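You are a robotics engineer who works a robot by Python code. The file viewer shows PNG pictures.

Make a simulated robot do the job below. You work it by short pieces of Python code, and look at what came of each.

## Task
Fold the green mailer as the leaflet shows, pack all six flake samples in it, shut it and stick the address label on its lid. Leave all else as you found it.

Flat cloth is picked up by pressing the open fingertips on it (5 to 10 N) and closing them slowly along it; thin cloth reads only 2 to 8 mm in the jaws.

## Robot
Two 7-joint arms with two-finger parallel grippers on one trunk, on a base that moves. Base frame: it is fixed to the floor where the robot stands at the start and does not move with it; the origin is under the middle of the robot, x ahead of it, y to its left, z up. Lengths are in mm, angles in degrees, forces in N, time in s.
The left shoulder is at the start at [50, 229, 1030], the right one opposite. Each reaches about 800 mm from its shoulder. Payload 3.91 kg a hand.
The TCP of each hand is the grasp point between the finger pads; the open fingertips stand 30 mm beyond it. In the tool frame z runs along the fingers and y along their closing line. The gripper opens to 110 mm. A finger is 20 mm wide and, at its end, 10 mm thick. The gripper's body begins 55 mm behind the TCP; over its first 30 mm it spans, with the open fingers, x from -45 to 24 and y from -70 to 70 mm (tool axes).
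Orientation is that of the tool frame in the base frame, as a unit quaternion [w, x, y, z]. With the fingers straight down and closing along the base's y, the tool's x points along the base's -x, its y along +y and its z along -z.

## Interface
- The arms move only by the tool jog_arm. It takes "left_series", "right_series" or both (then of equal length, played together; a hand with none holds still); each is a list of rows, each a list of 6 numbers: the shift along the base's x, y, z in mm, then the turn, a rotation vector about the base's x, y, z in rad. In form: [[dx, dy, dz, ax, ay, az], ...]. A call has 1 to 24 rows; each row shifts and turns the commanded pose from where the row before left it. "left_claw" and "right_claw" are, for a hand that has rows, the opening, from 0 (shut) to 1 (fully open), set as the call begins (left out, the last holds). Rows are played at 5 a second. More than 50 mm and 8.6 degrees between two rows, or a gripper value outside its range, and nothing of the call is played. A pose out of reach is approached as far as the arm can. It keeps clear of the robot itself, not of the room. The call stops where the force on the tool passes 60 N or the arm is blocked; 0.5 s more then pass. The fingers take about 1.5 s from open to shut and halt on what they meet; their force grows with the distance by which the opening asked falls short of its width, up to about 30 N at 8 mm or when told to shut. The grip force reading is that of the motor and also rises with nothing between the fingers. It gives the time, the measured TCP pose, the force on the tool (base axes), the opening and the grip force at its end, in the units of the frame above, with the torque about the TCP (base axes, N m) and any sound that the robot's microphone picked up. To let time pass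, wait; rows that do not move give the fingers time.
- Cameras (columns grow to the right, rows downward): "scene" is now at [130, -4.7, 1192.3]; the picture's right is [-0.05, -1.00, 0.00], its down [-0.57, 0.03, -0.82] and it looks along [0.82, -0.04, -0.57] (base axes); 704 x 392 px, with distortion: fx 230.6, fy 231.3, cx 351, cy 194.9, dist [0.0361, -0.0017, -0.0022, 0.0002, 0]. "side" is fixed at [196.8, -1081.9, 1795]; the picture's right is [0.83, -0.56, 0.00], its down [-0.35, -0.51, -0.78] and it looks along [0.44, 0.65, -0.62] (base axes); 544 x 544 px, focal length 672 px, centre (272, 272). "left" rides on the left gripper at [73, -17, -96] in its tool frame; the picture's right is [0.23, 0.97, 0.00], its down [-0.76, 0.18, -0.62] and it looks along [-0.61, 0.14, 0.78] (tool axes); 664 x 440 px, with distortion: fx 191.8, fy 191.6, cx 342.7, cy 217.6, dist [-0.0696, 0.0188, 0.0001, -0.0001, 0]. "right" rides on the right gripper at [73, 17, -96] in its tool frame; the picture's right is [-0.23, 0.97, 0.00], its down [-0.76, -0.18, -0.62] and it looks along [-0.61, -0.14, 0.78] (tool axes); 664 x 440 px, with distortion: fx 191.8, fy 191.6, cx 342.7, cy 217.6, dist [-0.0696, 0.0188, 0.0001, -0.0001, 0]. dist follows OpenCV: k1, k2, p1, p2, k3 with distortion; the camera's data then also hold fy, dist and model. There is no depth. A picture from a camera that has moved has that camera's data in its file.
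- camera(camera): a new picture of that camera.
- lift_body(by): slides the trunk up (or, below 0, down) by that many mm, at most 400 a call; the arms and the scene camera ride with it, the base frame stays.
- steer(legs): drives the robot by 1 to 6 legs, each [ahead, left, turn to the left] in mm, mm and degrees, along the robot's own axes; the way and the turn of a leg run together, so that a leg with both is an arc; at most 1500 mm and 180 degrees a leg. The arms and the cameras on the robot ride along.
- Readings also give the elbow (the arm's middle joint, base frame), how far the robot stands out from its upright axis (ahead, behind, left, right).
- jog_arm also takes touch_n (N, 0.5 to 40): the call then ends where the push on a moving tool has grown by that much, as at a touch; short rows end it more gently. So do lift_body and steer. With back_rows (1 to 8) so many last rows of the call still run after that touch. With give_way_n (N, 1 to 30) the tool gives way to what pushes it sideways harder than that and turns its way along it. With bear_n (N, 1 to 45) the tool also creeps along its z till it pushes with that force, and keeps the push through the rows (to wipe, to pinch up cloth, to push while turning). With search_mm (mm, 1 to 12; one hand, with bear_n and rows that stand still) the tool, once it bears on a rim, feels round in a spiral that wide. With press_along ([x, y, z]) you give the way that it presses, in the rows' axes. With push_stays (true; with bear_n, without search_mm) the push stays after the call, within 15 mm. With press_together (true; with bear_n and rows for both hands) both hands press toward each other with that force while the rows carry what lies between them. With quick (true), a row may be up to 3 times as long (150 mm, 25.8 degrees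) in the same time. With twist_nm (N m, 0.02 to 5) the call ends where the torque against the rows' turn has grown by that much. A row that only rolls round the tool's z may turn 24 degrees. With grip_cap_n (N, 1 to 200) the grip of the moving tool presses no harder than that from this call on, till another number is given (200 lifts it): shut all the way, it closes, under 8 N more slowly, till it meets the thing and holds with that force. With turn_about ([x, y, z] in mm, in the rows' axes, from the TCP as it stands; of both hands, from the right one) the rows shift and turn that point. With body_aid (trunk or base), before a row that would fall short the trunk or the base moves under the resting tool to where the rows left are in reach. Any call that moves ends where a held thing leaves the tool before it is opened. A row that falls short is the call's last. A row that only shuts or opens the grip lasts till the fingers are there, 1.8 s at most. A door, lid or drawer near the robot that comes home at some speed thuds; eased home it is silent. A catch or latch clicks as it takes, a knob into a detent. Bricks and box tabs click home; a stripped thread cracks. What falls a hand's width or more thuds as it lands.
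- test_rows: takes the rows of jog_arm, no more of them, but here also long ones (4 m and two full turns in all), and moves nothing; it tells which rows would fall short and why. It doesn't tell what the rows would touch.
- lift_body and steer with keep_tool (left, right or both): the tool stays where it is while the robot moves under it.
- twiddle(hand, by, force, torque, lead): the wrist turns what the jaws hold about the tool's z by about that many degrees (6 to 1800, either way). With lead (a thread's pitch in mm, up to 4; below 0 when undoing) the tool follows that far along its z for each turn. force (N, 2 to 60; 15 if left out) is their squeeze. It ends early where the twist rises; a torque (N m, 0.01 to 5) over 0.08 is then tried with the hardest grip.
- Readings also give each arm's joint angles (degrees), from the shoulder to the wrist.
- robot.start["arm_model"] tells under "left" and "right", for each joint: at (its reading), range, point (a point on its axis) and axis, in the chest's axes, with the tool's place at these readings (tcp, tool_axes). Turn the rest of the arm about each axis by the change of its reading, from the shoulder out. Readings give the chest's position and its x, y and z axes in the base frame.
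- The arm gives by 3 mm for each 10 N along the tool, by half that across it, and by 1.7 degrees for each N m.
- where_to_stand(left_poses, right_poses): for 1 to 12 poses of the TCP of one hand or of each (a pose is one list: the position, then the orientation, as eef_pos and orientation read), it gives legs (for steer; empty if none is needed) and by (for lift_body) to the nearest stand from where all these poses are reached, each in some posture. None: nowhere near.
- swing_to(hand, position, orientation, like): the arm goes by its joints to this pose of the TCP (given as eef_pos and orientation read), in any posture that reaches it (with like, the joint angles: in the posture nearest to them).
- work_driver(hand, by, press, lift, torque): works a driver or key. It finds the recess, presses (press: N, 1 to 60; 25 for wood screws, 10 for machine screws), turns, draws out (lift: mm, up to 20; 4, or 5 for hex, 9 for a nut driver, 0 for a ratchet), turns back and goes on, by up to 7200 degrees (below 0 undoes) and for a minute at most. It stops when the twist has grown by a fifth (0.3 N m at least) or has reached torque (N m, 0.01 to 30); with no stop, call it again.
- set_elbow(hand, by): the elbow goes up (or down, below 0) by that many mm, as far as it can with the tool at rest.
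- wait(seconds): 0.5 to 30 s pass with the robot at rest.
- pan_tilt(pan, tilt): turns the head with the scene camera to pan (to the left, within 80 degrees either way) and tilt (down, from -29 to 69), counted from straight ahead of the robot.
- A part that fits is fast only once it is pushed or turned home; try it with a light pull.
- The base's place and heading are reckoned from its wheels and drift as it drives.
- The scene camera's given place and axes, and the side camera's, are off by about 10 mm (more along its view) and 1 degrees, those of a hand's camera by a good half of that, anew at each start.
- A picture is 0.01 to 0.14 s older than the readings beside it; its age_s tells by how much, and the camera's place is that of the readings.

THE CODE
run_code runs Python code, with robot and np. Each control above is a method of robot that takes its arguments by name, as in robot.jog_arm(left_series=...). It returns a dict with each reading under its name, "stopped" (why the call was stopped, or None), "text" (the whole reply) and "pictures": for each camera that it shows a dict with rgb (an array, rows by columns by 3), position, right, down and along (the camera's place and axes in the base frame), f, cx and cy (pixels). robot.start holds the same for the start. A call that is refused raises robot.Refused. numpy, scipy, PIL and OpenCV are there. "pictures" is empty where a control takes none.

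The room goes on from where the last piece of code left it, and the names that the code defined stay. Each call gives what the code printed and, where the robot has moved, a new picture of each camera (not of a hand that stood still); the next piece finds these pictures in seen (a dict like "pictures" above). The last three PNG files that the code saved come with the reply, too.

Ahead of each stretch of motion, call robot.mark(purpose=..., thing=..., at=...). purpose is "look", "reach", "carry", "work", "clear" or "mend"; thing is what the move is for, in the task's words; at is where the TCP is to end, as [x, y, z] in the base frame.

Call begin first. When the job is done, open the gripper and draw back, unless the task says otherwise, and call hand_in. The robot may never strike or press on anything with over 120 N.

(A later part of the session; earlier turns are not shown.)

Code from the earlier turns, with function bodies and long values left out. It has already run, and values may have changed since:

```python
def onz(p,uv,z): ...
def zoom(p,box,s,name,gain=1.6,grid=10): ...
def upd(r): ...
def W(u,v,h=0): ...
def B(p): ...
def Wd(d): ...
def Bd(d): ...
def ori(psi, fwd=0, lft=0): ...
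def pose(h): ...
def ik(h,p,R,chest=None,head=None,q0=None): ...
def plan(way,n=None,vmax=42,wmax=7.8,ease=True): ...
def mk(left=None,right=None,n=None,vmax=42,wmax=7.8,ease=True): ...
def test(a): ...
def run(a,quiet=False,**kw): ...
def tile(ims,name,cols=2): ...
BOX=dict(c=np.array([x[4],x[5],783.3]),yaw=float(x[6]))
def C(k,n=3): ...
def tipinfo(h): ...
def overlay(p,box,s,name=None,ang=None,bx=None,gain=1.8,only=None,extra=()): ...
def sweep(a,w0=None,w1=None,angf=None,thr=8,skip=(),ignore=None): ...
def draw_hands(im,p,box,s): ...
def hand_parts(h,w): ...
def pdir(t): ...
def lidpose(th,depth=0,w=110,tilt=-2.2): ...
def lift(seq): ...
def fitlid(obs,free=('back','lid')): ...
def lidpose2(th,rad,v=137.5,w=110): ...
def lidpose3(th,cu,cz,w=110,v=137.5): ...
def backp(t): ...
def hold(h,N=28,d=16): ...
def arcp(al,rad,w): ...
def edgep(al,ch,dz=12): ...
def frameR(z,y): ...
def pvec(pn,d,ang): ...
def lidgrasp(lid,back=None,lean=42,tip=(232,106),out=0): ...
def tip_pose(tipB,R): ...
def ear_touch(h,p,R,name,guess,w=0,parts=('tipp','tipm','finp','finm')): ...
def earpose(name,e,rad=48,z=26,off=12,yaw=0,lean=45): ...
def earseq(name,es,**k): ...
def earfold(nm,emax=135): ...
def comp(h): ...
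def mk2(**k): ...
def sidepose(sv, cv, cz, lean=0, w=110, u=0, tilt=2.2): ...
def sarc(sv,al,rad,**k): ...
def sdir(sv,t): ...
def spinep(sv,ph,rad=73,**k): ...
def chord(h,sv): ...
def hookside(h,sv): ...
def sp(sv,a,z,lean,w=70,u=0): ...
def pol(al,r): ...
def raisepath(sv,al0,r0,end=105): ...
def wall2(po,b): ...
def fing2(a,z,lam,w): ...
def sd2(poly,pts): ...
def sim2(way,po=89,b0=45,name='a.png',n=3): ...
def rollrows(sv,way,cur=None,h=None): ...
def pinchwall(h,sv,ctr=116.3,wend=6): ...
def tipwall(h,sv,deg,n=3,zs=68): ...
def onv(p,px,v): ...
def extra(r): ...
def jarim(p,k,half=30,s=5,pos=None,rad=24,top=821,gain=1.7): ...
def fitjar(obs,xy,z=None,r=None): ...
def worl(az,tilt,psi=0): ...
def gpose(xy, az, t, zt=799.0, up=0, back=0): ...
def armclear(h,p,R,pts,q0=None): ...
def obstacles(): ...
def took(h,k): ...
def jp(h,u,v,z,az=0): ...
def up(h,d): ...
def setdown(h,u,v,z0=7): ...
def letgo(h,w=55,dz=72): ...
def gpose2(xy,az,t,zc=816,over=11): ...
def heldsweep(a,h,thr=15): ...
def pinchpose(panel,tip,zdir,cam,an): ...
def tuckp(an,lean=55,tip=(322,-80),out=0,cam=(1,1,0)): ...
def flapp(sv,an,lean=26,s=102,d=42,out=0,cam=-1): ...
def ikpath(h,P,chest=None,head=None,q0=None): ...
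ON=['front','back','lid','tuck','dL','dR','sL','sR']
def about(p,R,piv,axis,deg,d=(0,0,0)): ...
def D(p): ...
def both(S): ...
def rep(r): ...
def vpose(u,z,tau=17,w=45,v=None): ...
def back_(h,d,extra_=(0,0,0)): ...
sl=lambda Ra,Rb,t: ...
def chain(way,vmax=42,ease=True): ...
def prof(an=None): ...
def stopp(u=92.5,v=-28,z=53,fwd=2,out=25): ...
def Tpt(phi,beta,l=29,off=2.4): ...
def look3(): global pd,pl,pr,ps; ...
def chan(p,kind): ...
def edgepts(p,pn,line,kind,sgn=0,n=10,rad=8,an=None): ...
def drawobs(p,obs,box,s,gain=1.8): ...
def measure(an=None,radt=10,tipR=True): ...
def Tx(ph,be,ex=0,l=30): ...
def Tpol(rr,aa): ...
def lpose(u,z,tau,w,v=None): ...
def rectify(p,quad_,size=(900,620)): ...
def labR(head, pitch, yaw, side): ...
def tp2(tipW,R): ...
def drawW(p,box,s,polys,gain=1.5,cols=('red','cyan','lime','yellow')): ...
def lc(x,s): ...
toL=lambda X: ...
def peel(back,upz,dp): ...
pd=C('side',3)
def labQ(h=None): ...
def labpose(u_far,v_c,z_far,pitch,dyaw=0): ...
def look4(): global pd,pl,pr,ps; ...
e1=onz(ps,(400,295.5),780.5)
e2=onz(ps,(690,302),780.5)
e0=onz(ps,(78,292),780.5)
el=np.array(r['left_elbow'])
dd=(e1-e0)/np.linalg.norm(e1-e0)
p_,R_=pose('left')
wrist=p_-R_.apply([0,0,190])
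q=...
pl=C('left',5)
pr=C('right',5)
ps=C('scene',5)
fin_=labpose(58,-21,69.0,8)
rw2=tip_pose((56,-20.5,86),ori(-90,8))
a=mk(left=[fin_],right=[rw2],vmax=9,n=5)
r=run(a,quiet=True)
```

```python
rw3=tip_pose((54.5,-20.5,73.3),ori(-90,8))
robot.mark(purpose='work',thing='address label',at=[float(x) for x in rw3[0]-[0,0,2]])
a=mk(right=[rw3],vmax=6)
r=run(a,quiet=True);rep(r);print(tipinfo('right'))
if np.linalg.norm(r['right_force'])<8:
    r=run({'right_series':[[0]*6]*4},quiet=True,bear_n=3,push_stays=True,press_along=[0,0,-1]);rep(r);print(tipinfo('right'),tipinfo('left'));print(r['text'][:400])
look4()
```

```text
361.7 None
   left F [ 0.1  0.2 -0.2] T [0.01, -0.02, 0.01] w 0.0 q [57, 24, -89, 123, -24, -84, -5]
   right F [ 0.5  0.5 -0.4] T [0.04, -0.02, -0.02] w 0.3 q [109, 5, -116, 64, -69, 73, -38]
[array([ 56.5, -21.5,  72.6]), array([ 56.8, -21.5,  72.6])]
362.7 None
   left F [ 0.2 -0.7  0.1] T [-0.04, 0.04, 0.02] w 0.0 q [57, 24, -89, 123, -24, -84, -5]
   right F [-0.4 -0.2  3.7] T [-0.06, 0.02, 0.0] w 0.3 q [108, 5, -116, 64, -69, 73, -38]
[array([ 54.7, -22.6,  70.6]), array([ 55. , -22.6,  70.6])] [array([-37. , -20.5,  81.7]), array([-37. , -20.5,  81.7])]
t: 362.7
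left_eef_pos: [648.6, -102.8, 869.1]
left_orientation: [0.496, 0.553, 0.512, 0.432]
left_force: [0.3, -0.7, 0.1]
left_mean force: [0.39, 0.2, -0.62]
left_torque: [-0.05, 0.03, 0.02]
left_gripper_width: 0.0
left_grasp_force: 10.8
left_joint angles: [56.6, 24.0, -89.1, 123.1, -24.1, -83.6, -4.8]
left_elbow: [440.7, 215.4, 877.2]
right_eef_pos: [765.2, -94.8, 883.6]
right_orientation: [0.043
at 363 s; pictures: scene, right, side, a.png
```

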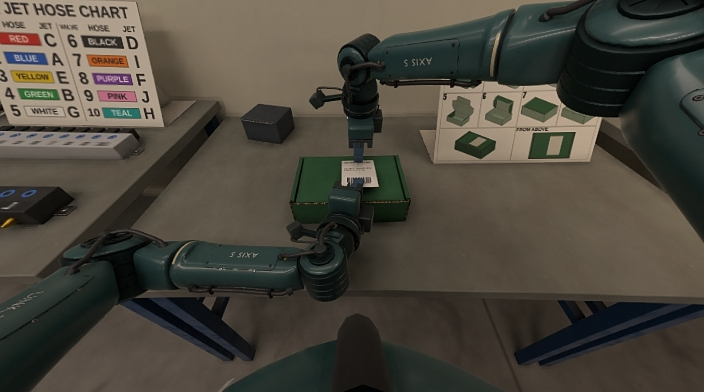

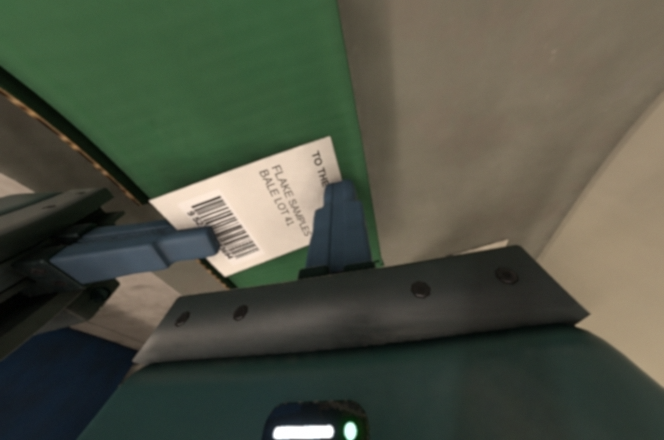

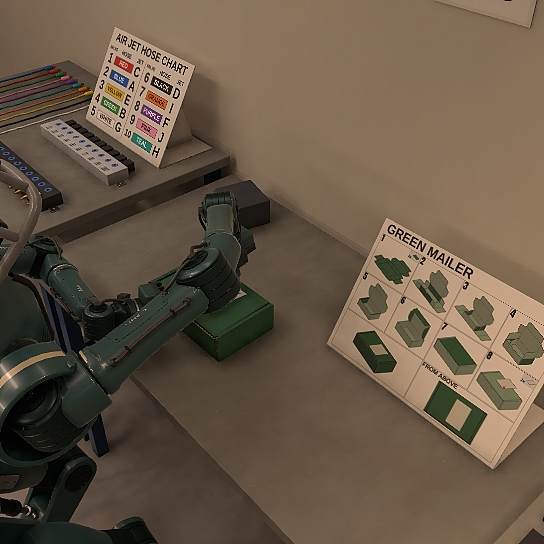

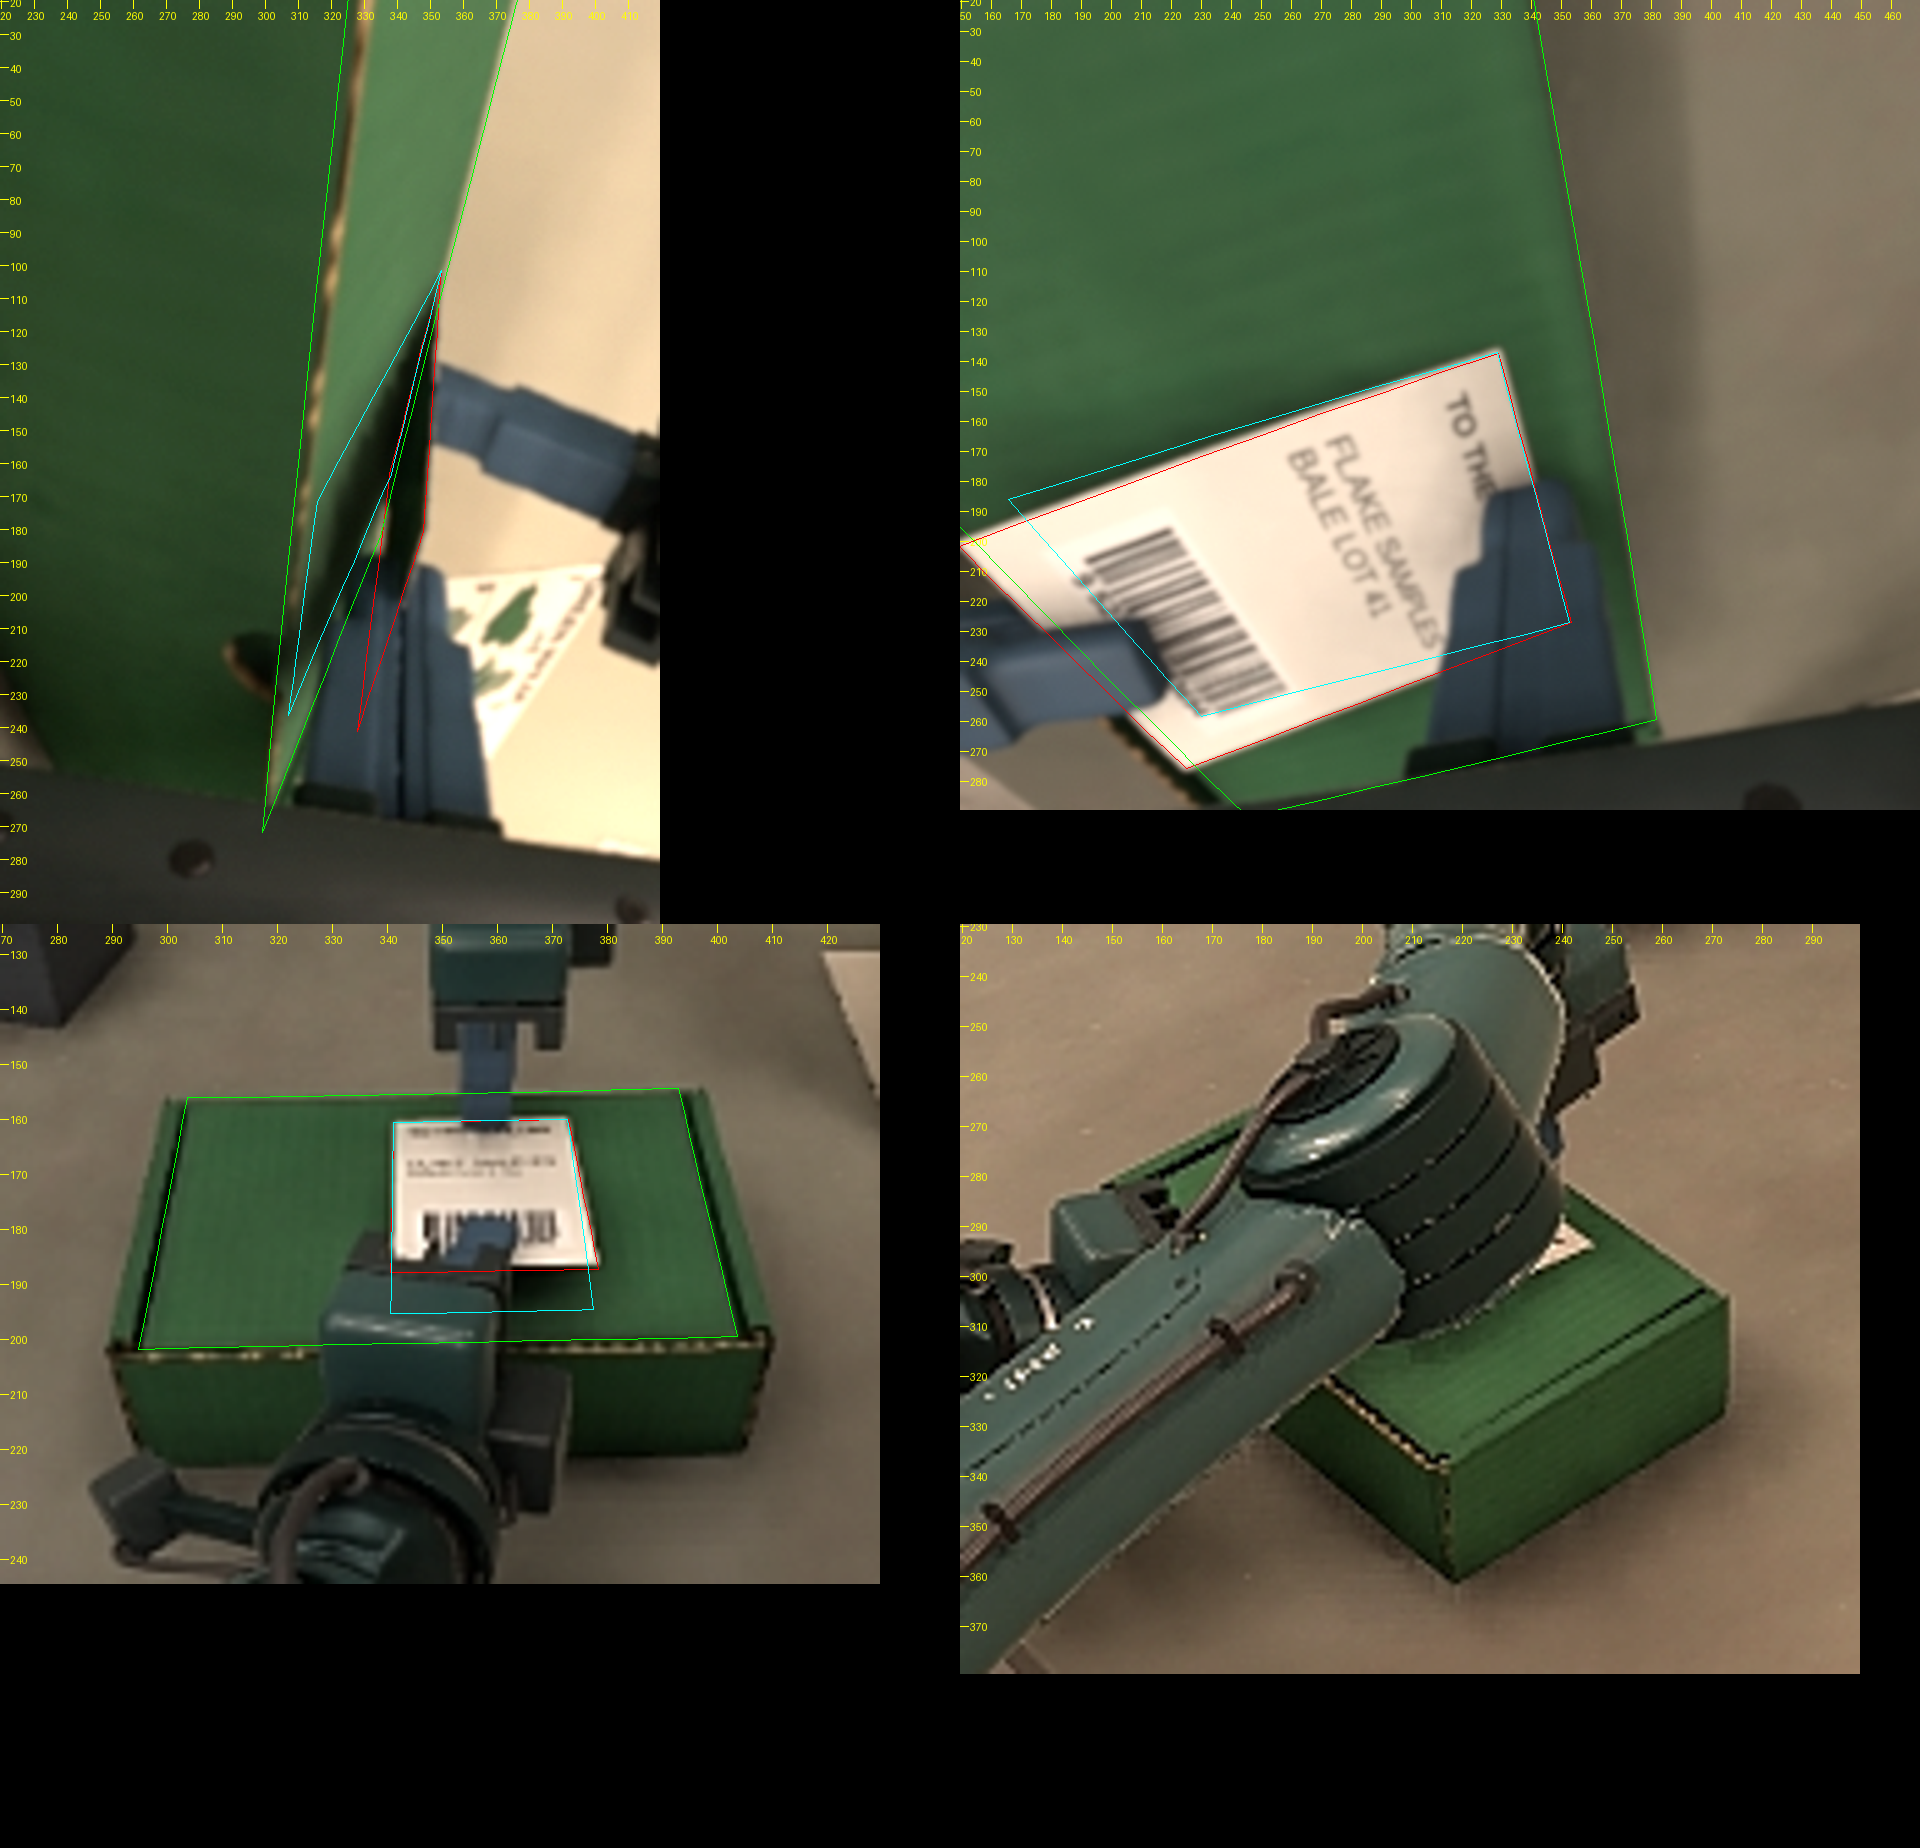

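```python
dirL=Wd([-np.cos(np.radians(8)),0.10,np.sin(np.radians(8))+0.03])
rows=[[0.]*6]+[[*map(float,dirL*s_),0,0,0] for s_ in(5,8,10,12,10)]
robot.mark(purpose='clear',thing='address label',at=[float(x) for x in pose('left')[0]+dirL*45])
r=run({'left_series':rows},quiet=True,left_claw=6/110);rep(r);print(tipinfo('right'),tipinfo('left'))
look4()
```

```text
364.6 None
   left F [-0.4 -0.3  0. ] T [-0.04, -0.01, -0.01] w 6.1 q [55, 24, -91, 131, -27, -92, -7]
   right F [-0.5 -0.7  1.5] T [-0.05, 0.03, 0.0] w 0.3 q [108, 5, -116, 64, -69, 73, -38]
[array([ 55.5, -22.6,  69.9]), array([ 55.8, -22.6,  69.9])] [array([-80.8, -15.3,  87.7]), array([-79.9, -15.3,  93.8])]
at 365 s; pictures: scene, left, side, a.png
```

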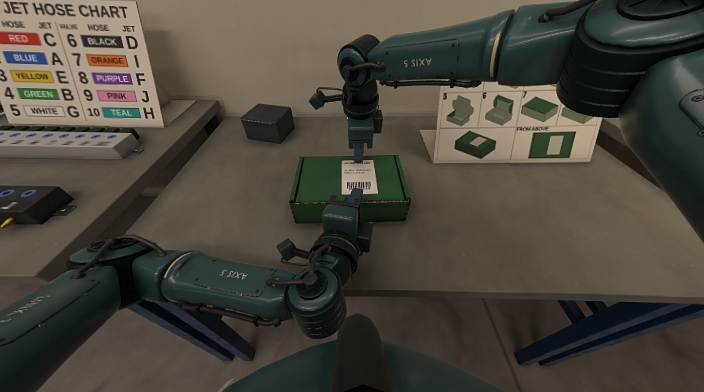

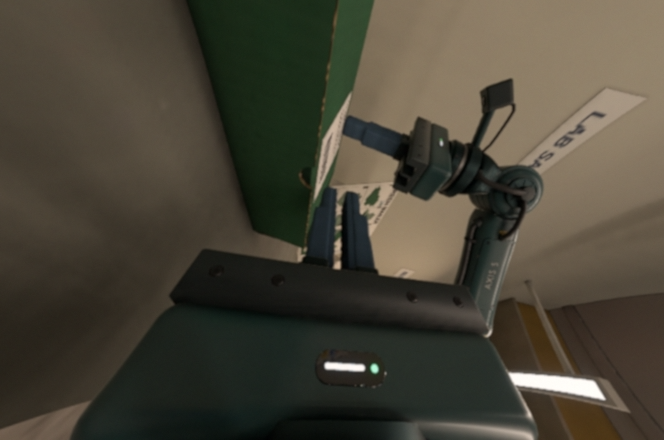

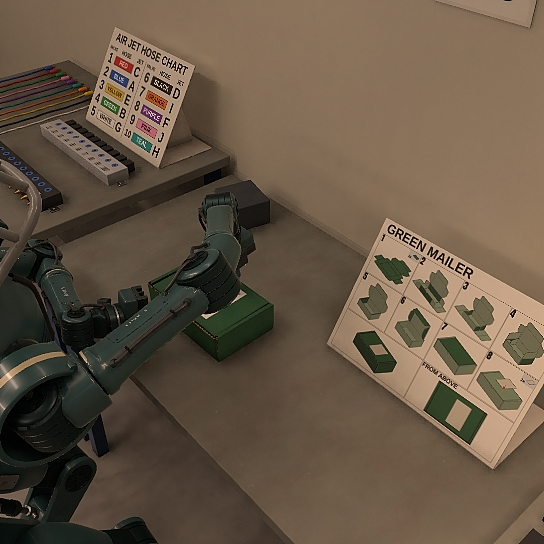

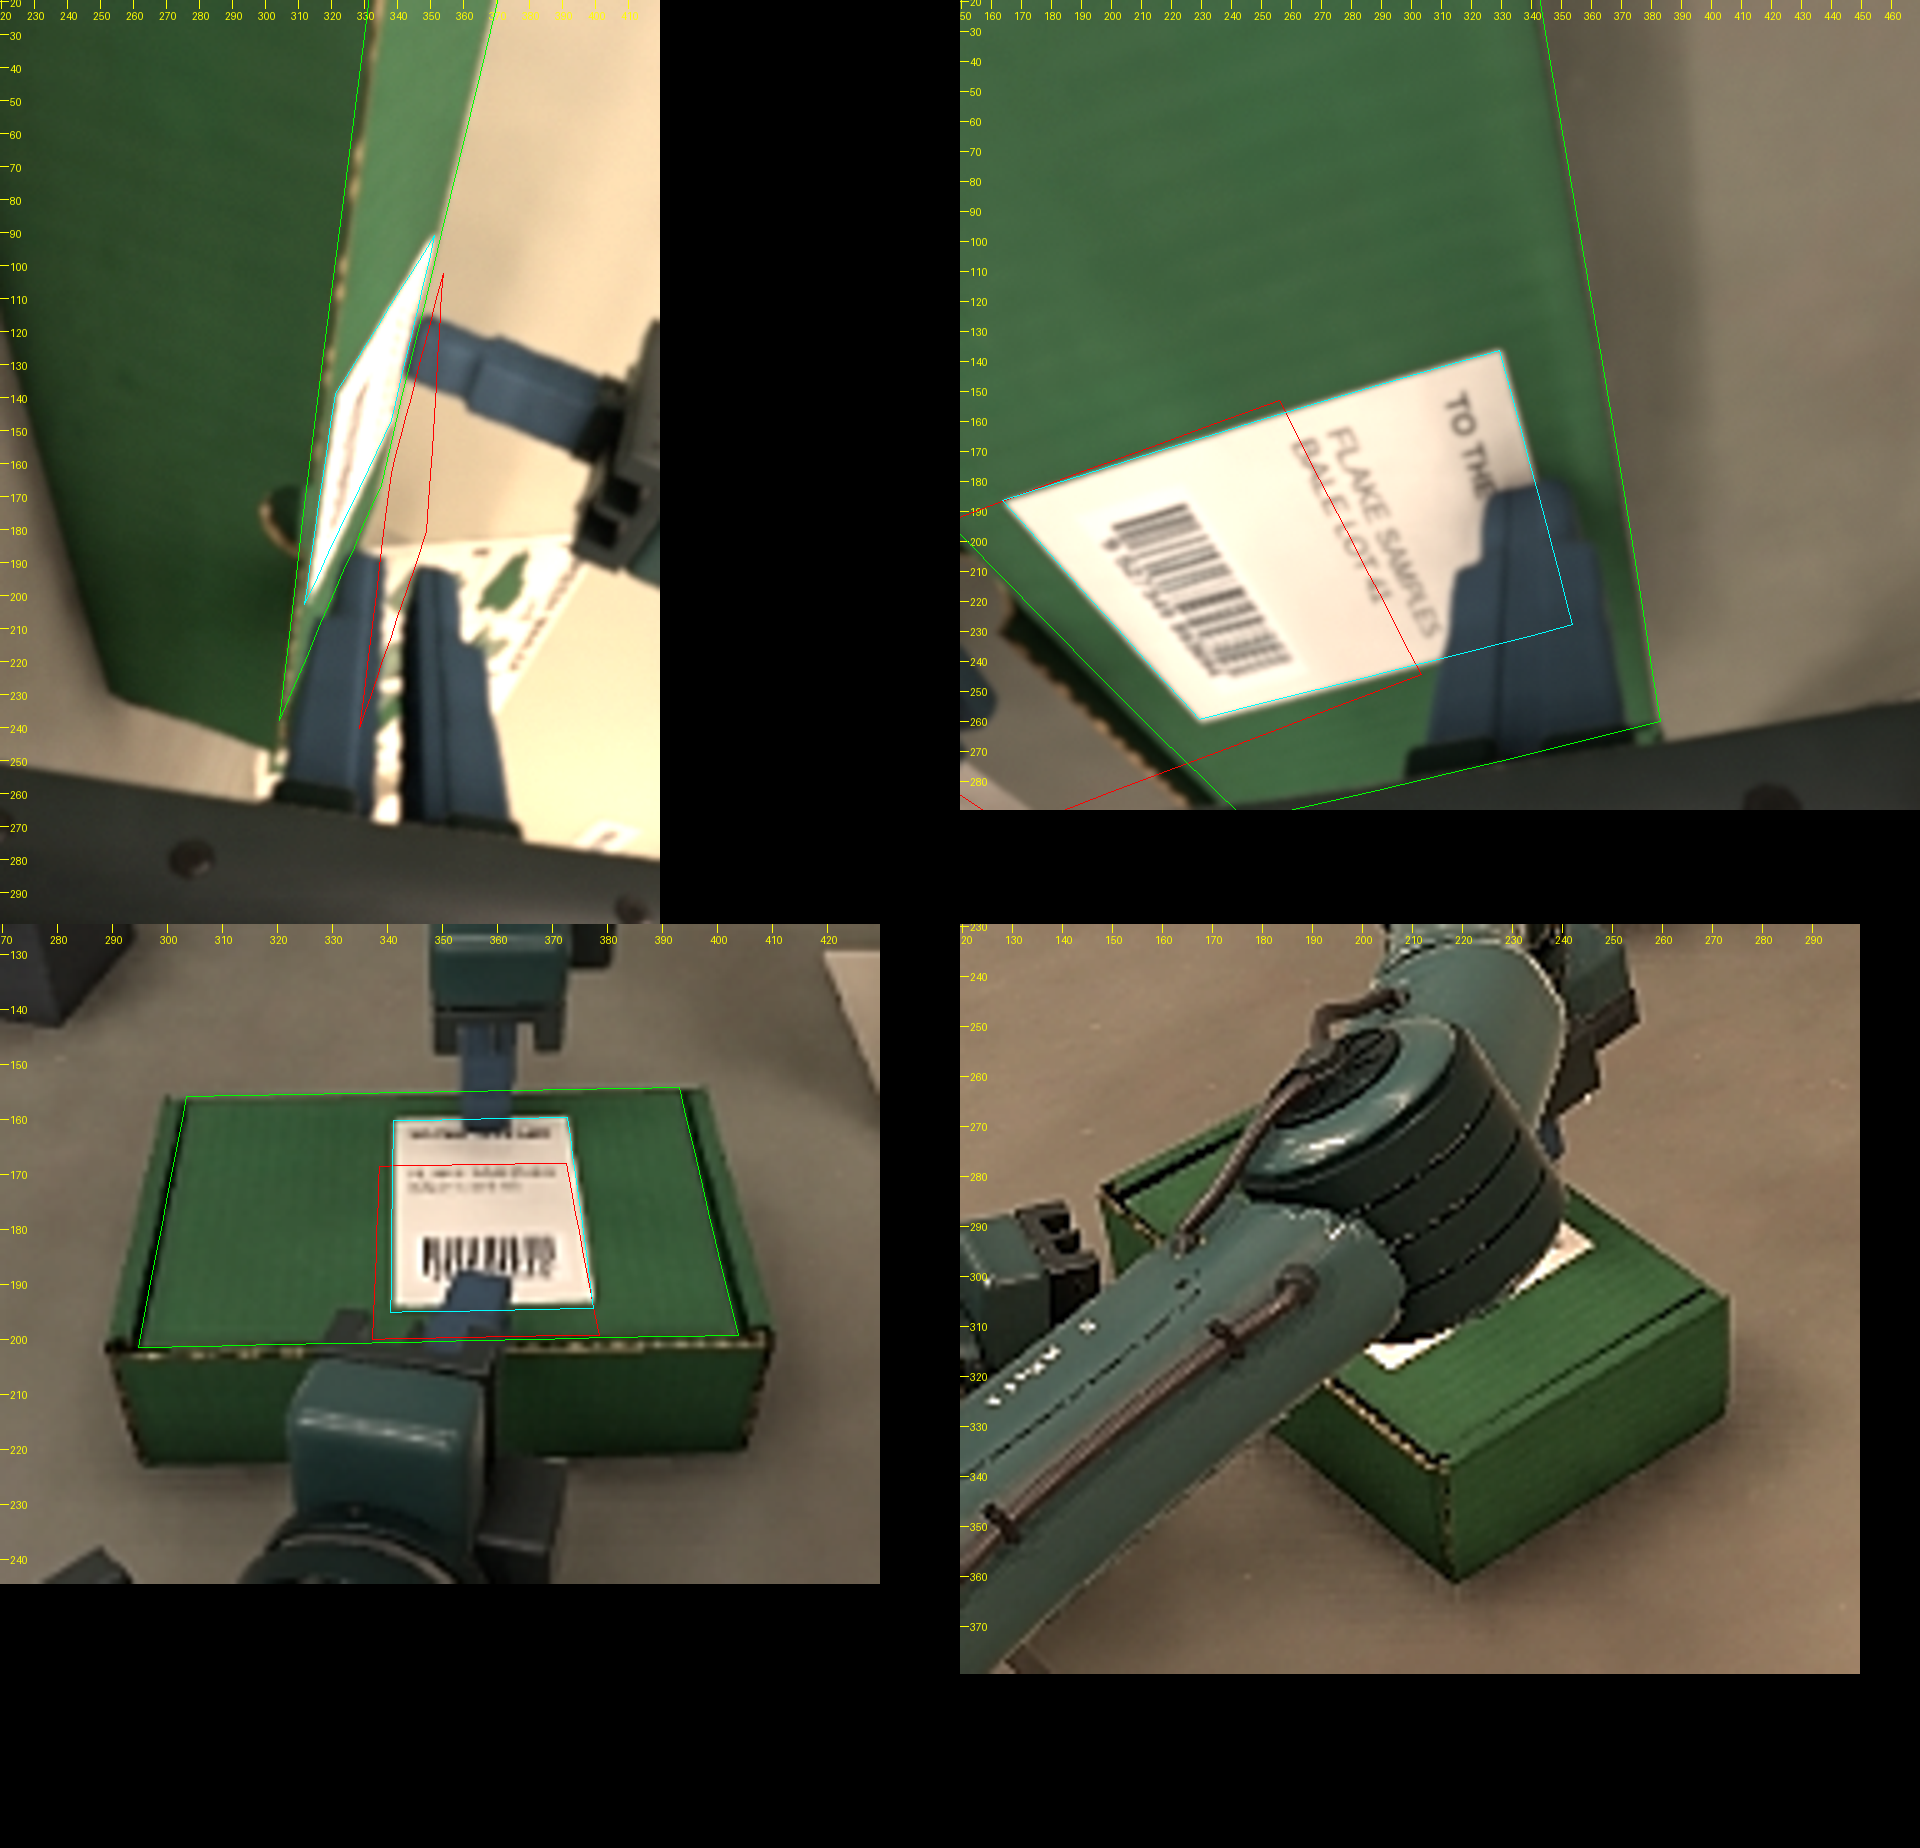

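```python
p0_,R0_=pose('left');Rend=labR(BOX['yaw'],15,-25,'L')
wl=[tp2(W(-84,10,130),R0_),tp2(W(-62,110,165),sl(R0_,Rend,.5)),tp2(W(-15,205,175),Rend)]
def ztop(u_): return 69.2-(77-u_)*0.032
Rp=ori(-90,2)
wr=[tip_pose((50,-21.5,78),ori(-90,7)),tip_pose((8,-20.5,77),Rp),tip_pose((0,-20.5,ztop(0)+2.5),Rp)]
a=mk(left=wl,right=wr);test(a);sweep(a,w1={'left':80},thr=20,ignore=lambda h,n,o:h=='r' and n[:3]=='tip');print(ikpath('left',wl))
```

```text
8 rows: left hand would fall short: row 3, 4 (row 3: joint 4 at its end (1 is at the shoulder); short by 4.0 mm and 0.0 degrees; another posture of the arm reaches the last pose; with body_aid the robot looks for a place from which the rows are in reach)
clearance: [(11.0, 'l', 'tipm', 'front', 'row0'), (16.8, 'l', 'tipm', 'lid', 'row0'), (16.8, 'l', 'tipm', 'tuck', 'row0')]
[([59, 28, -87, 138, -21, -94, -10], 0.0), ([125, 42, -141, 142, -7, -66, 38], 22.8), ([135, 75, -145, 135, 0, -29, 14], 0.0)]
at 365 s; pictures: scene, side
```

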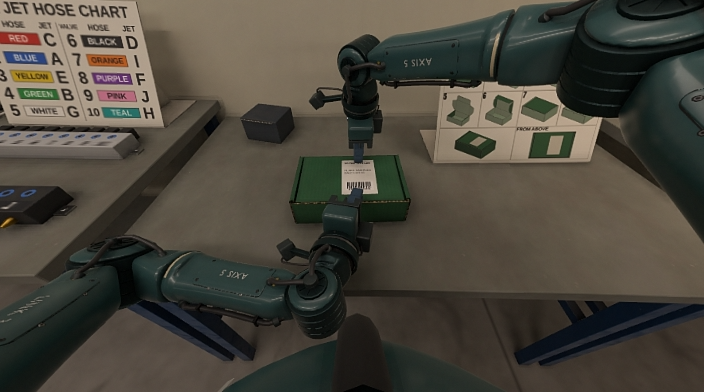

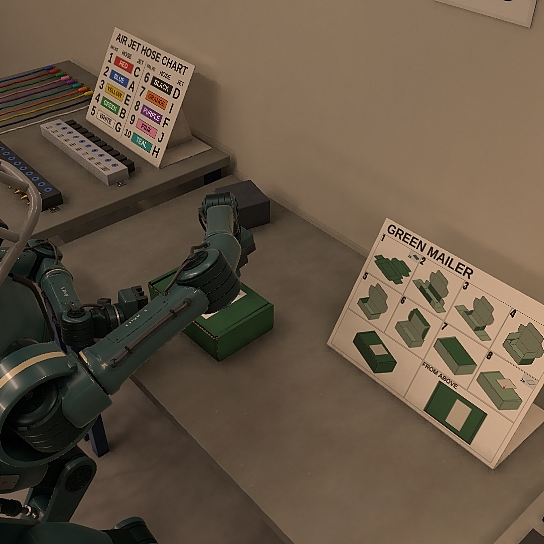

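```python
Rend=labR(BOX['yaw'],12,-25,'L')
wl=[tp2(W(-76,5,122),R0_),tp2(W(-45,100,140),sl(R0_,Rend,.4)),tp2(W(20,225,150),Rend)]
a=mk(left=wl,right=wr);test(a);sweep(a,w1={'left':70},thr=30,ignore=lambda h,n,o:h=='r' and n[:3] in('tip','fin'))
q_=None
for p_,R_ in plan([pose('left')]+wl,6):
    q_,e_,el_=ik('left',p_,R_,q0=q_);print(q_.round(),round(e_,1),el_.round())
```

```text
9 rows: every row is in reach
clearance: [(11.0, 'l', 'tipm', 'front', 'row0'), (16.8, 'l', 'tipm', 'lid', 'row0'), (16.8, 'l', 'tipm', 'tuck', 'row0'), (25.2, 'l', 'finm', 'front', 'row0'), (27.1, 'l', 'tipp', 'front', 'row0'), (27.1, 'l', 'finm', 'iL', 'row4'), (27.1, 'l', 'finm', 'sL', 'row4'), (28.4, 'l', 'finm', 'oL', 'row5'), (29.7, 'l', 'tipm', 'oL', 'row5'), (29.7, 'l', 'tipm', 'sL', 'row5')]
[ 55.  23. -91. 131. -27. -92.  -7.] 0.0 [436. 214. 868.]
[ 58.  27. -88. 135. -22. -92.  -9.] 0.0 [436. 230. 883.]
[ 60.  42. -84. 140. -15. -80.  -7.] 0.0 [396. 297. 917.]
[ 63.  59. -81. 141.  -8. -62.  -4.] 0.0 [336. 350. 957.]
[ 65.  71. -79. 135.  -3. -42.  -3.] 0.0 [282. 375. 988.]
[ 67.  76. -79. 129.   2. -29.  -4.] 0.0 [ 256.  382. 1003.]
[ 68.  78. -79. 126.   4. -23.  -6.] 0.0 [ 248.  383. 1008.]
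at 365 s; pictures: scene, side
```

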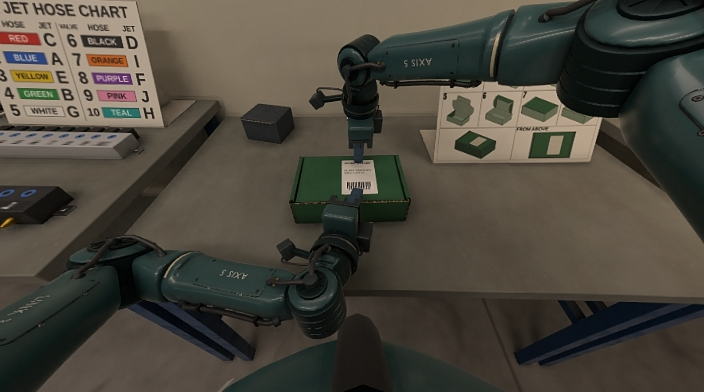

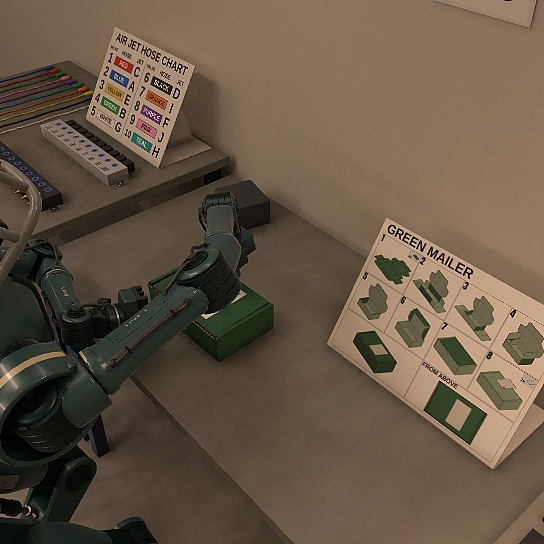

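```python
wr=[tip_pose((55.5,-22.6,77),ori(-90,8)),tip_pose((45,-21.5,80),ori(-90,7)),tip_pose((6,-20.5,77),Rp),tip_pose((0,-20.5,ztop(0)+3),Rp)]
a=mk(left=wl,right=wr)
print(np.round(a['right_series'],1)[:,:3].tolist())
robot.mark(purpose='reach',thing='address label',at=[float(x) for x in wr[-1][0]])
r=run(a,quiet=True,left_claw=70/110);rep(r);print(tipinfo('right'),tipinfo('left'))
zc=np.mean(tipinfo('right'),0)[2];dz=ztop(0)-3.2-zc
robot.mark(purpose='work',thing='address label',at=[float(x) for x in pose('right')[0]+[0,0,dz]])
r=run({'right_series':[[0,0,float(dz*.55),0,0,0],[0,0,float(dz*.3),0,0,0],[0,0,float(dz*.15),0,0,0],[0]*6,[0]*6]},quiet=True);rep(r);print(tipinfo('right'),r.get('right_mean force'))
def look5():
    global pl,pr,ps,pd
    pl=C('left',5);pr=C('right',5);ps=C('scene',5);pd=C('side',3)
    tgt=[W(u_,v_,z_) for u_,v_,z_ in((-57.75,18,64.7),(-57.75,-59,64.7),(57.75,-59,68.8),(57.75,18,68.8))]
    lidq=[W(u_,v_,z_) for u_,v_,z_ in((-73,111,64.2),(-73,-111,64.2),(78,-111,69.4),(78,111,69.4))]
    tile([zoom(pl,[100,100,500,400],2.3,None,1.6),drawW(pr,[170,20,490,290],2.8,[tgt,lidq],1.2),drawW(ps,[270,125,430,245],5.5,[tgt,lidq],1.4),zoom(pd,[120,230,300,380],5,None,1.6)],'a.png')
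look5()
```

```text
[[-0.1, 0.0, 4.2], [-5.4, -0.2, 4.5], [-8.2, -0.7, 1.2], [-8.4, -1.1, -0.6], [-8.4, -1.1, -0.6], [-8.4, -1.1, -0.6], [-8.0, -1.0, -1.3], [-3.7, -0.6, -4.6], [-1.6, -0.2, -2.0]]
366.8 None
   left F [-0.2  1.5  0.9] T [0.0, 0.02, 0.0] w 70.4 q [66, 78, -77, 126, 6, -24, -7]
   right F [-0.3 -0.3  0. ] T [0.0, 0.0, 0.0] w 0.3 q [110, 8, -115, 74, -66, 75, -31]
[array([  0.4, -20.4,  67.5]), array([  0.7, -20.4,  67.5])] [array([ 12.3, 224.8, 116.4]), array([ 27.3, 224.8, 185.2])]
367.9 None
   left F [-0.3 -0.3 -0.3] T [0.02, -0.0, 0.01] w 70.4 q [66, 78, -77, 127, 6, -24, -7]
   right F [-1.9 -1.6  6.9] T [-0.02, 0.04, -0.02] w 0.3 q [110, 8, -115, 74, -66, 75, -31]
[array([ -0.3, -20.2,  66.8]), array([  0. , -20.2,  66.8])] [-0.78, -0.83, 7.4]
at 368 s; pictures: scene, right, left, side, a.png
```

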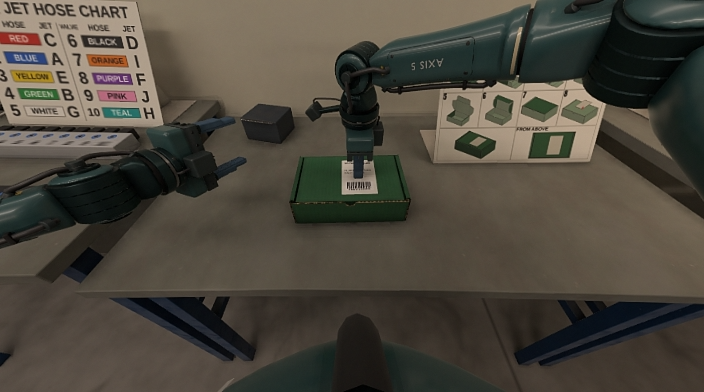

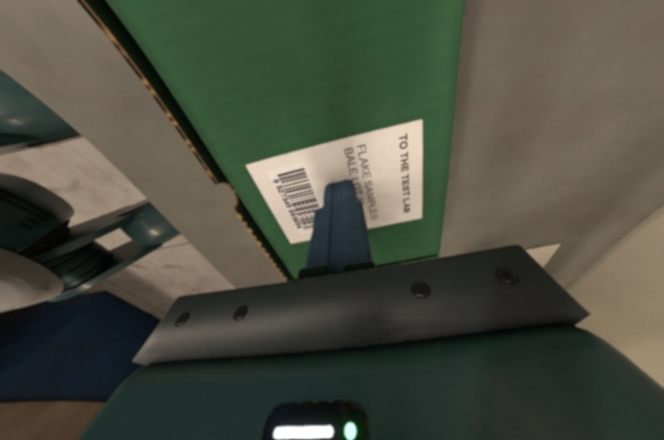

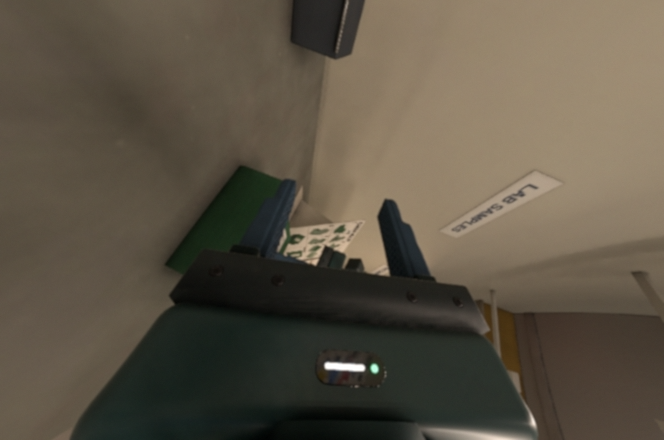

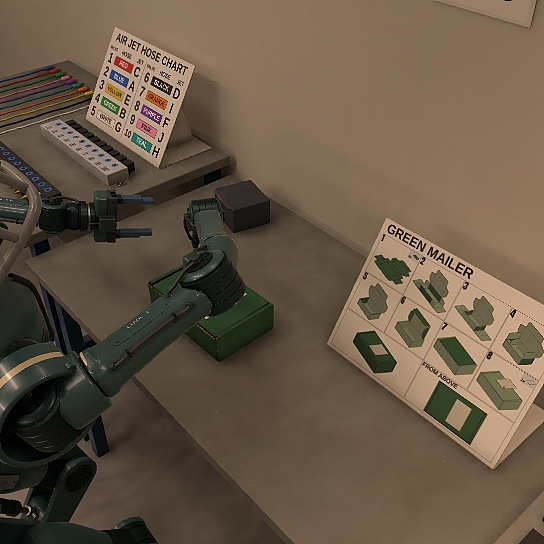

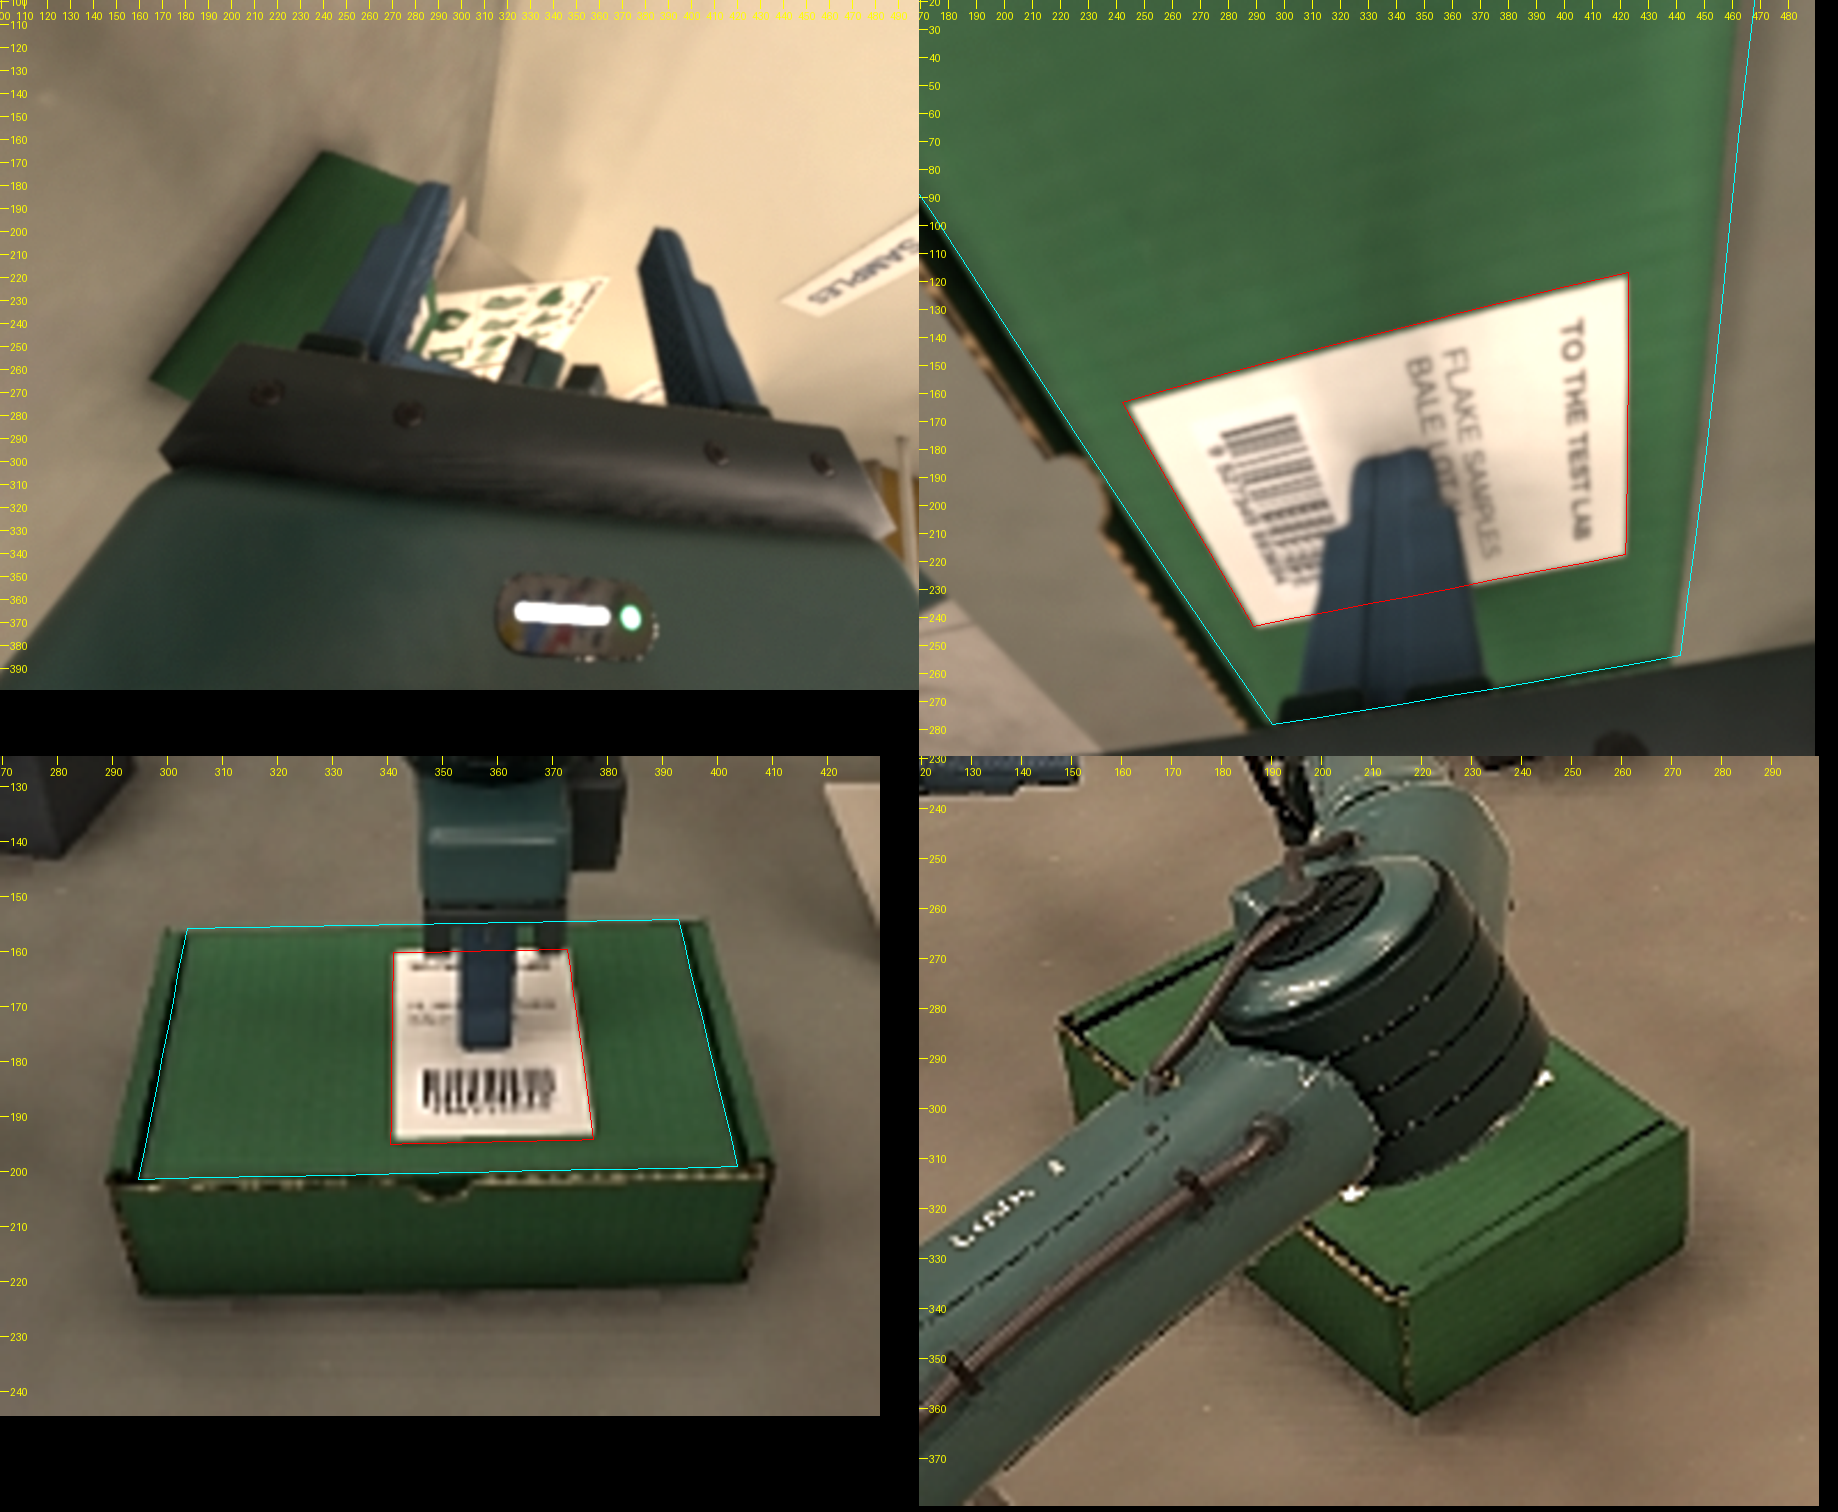

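```python
def Brow(u_,v_,z_,rv=(0,0,0)): return [*map(float,Wd([u_,v_,z_])),*map(float,Wd(np.radians(rv)))]
robot.mark(purpose='work',thing='address label',at=[float(x) for x in pose('right')[0]])
r=run({'right_series':[Brow(0,0,-2.5),[0]*6,[0]*6]},quiet=True);rep(r);print(r.get('right_mean force'))
# commanded tip height is now about 61
r=run({'right_series':[Brow(0,0,9),Brow(0,3,6)]},quiet=True);print(tipinfo('right'))
robot.mark(purpose='work',thing='address label',at=[float(x) for x in W(0,3.5,97)])
c_=np.mean(tipinfo('right'),0);dv=3.5-c_[1];dz=61.0-c_[2]
rows=[Brow(-c_[0]/3,dv/3,0)]*3+[Brow(0,0,dz*.25),Brow(0,0,dz*.25),Brow(0,0,dz*.25),Brow(0,0,dz*.15),Brow(0,0,dz*.1),[0]*6,[0]*6]
r=run({'right_series':rows},quiet=True,right_claw=70/110);rep(r);print(tipinfo('right'),r.get('right_mean force'))
look5()
```

```text
368.6 None
   left F [ 0.5 -0.5 -0.1] T [-0.02, -0.01, 0.02] w 70.4 q [66, 78, -77, 127, 6, -24, -7]
   right F [-0.5 -0.6  9.6] T [-0.04, 0.08, -0.01] w 0.3 q [110, 8, -115, 74, -66, 75, -31]
[-1.15, -1.25, 8.43]
[array([  0.2, -16.2,  77.9]), array([  0.5, -16.2,  77.9])]
371.5 None
   left F [0.5 0.5 0.9] T [0.01, -0.01, 0.0] w 70.4 q [66, 78, -77, 127, 5, -24, -7]
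   right F [-0.5 -1.2 13.6] T [-0.04, 0.25, -0.01] w 69.6 q [109, 5, -114, 71, -66, 76, -31]
[array([-35.1,   3. ,  65.3]), array([34.4,  2.8, 67.9])] [-0.17, -1.54, 13.84]
at 372 s; pictures: scene, right, side, a.png
```

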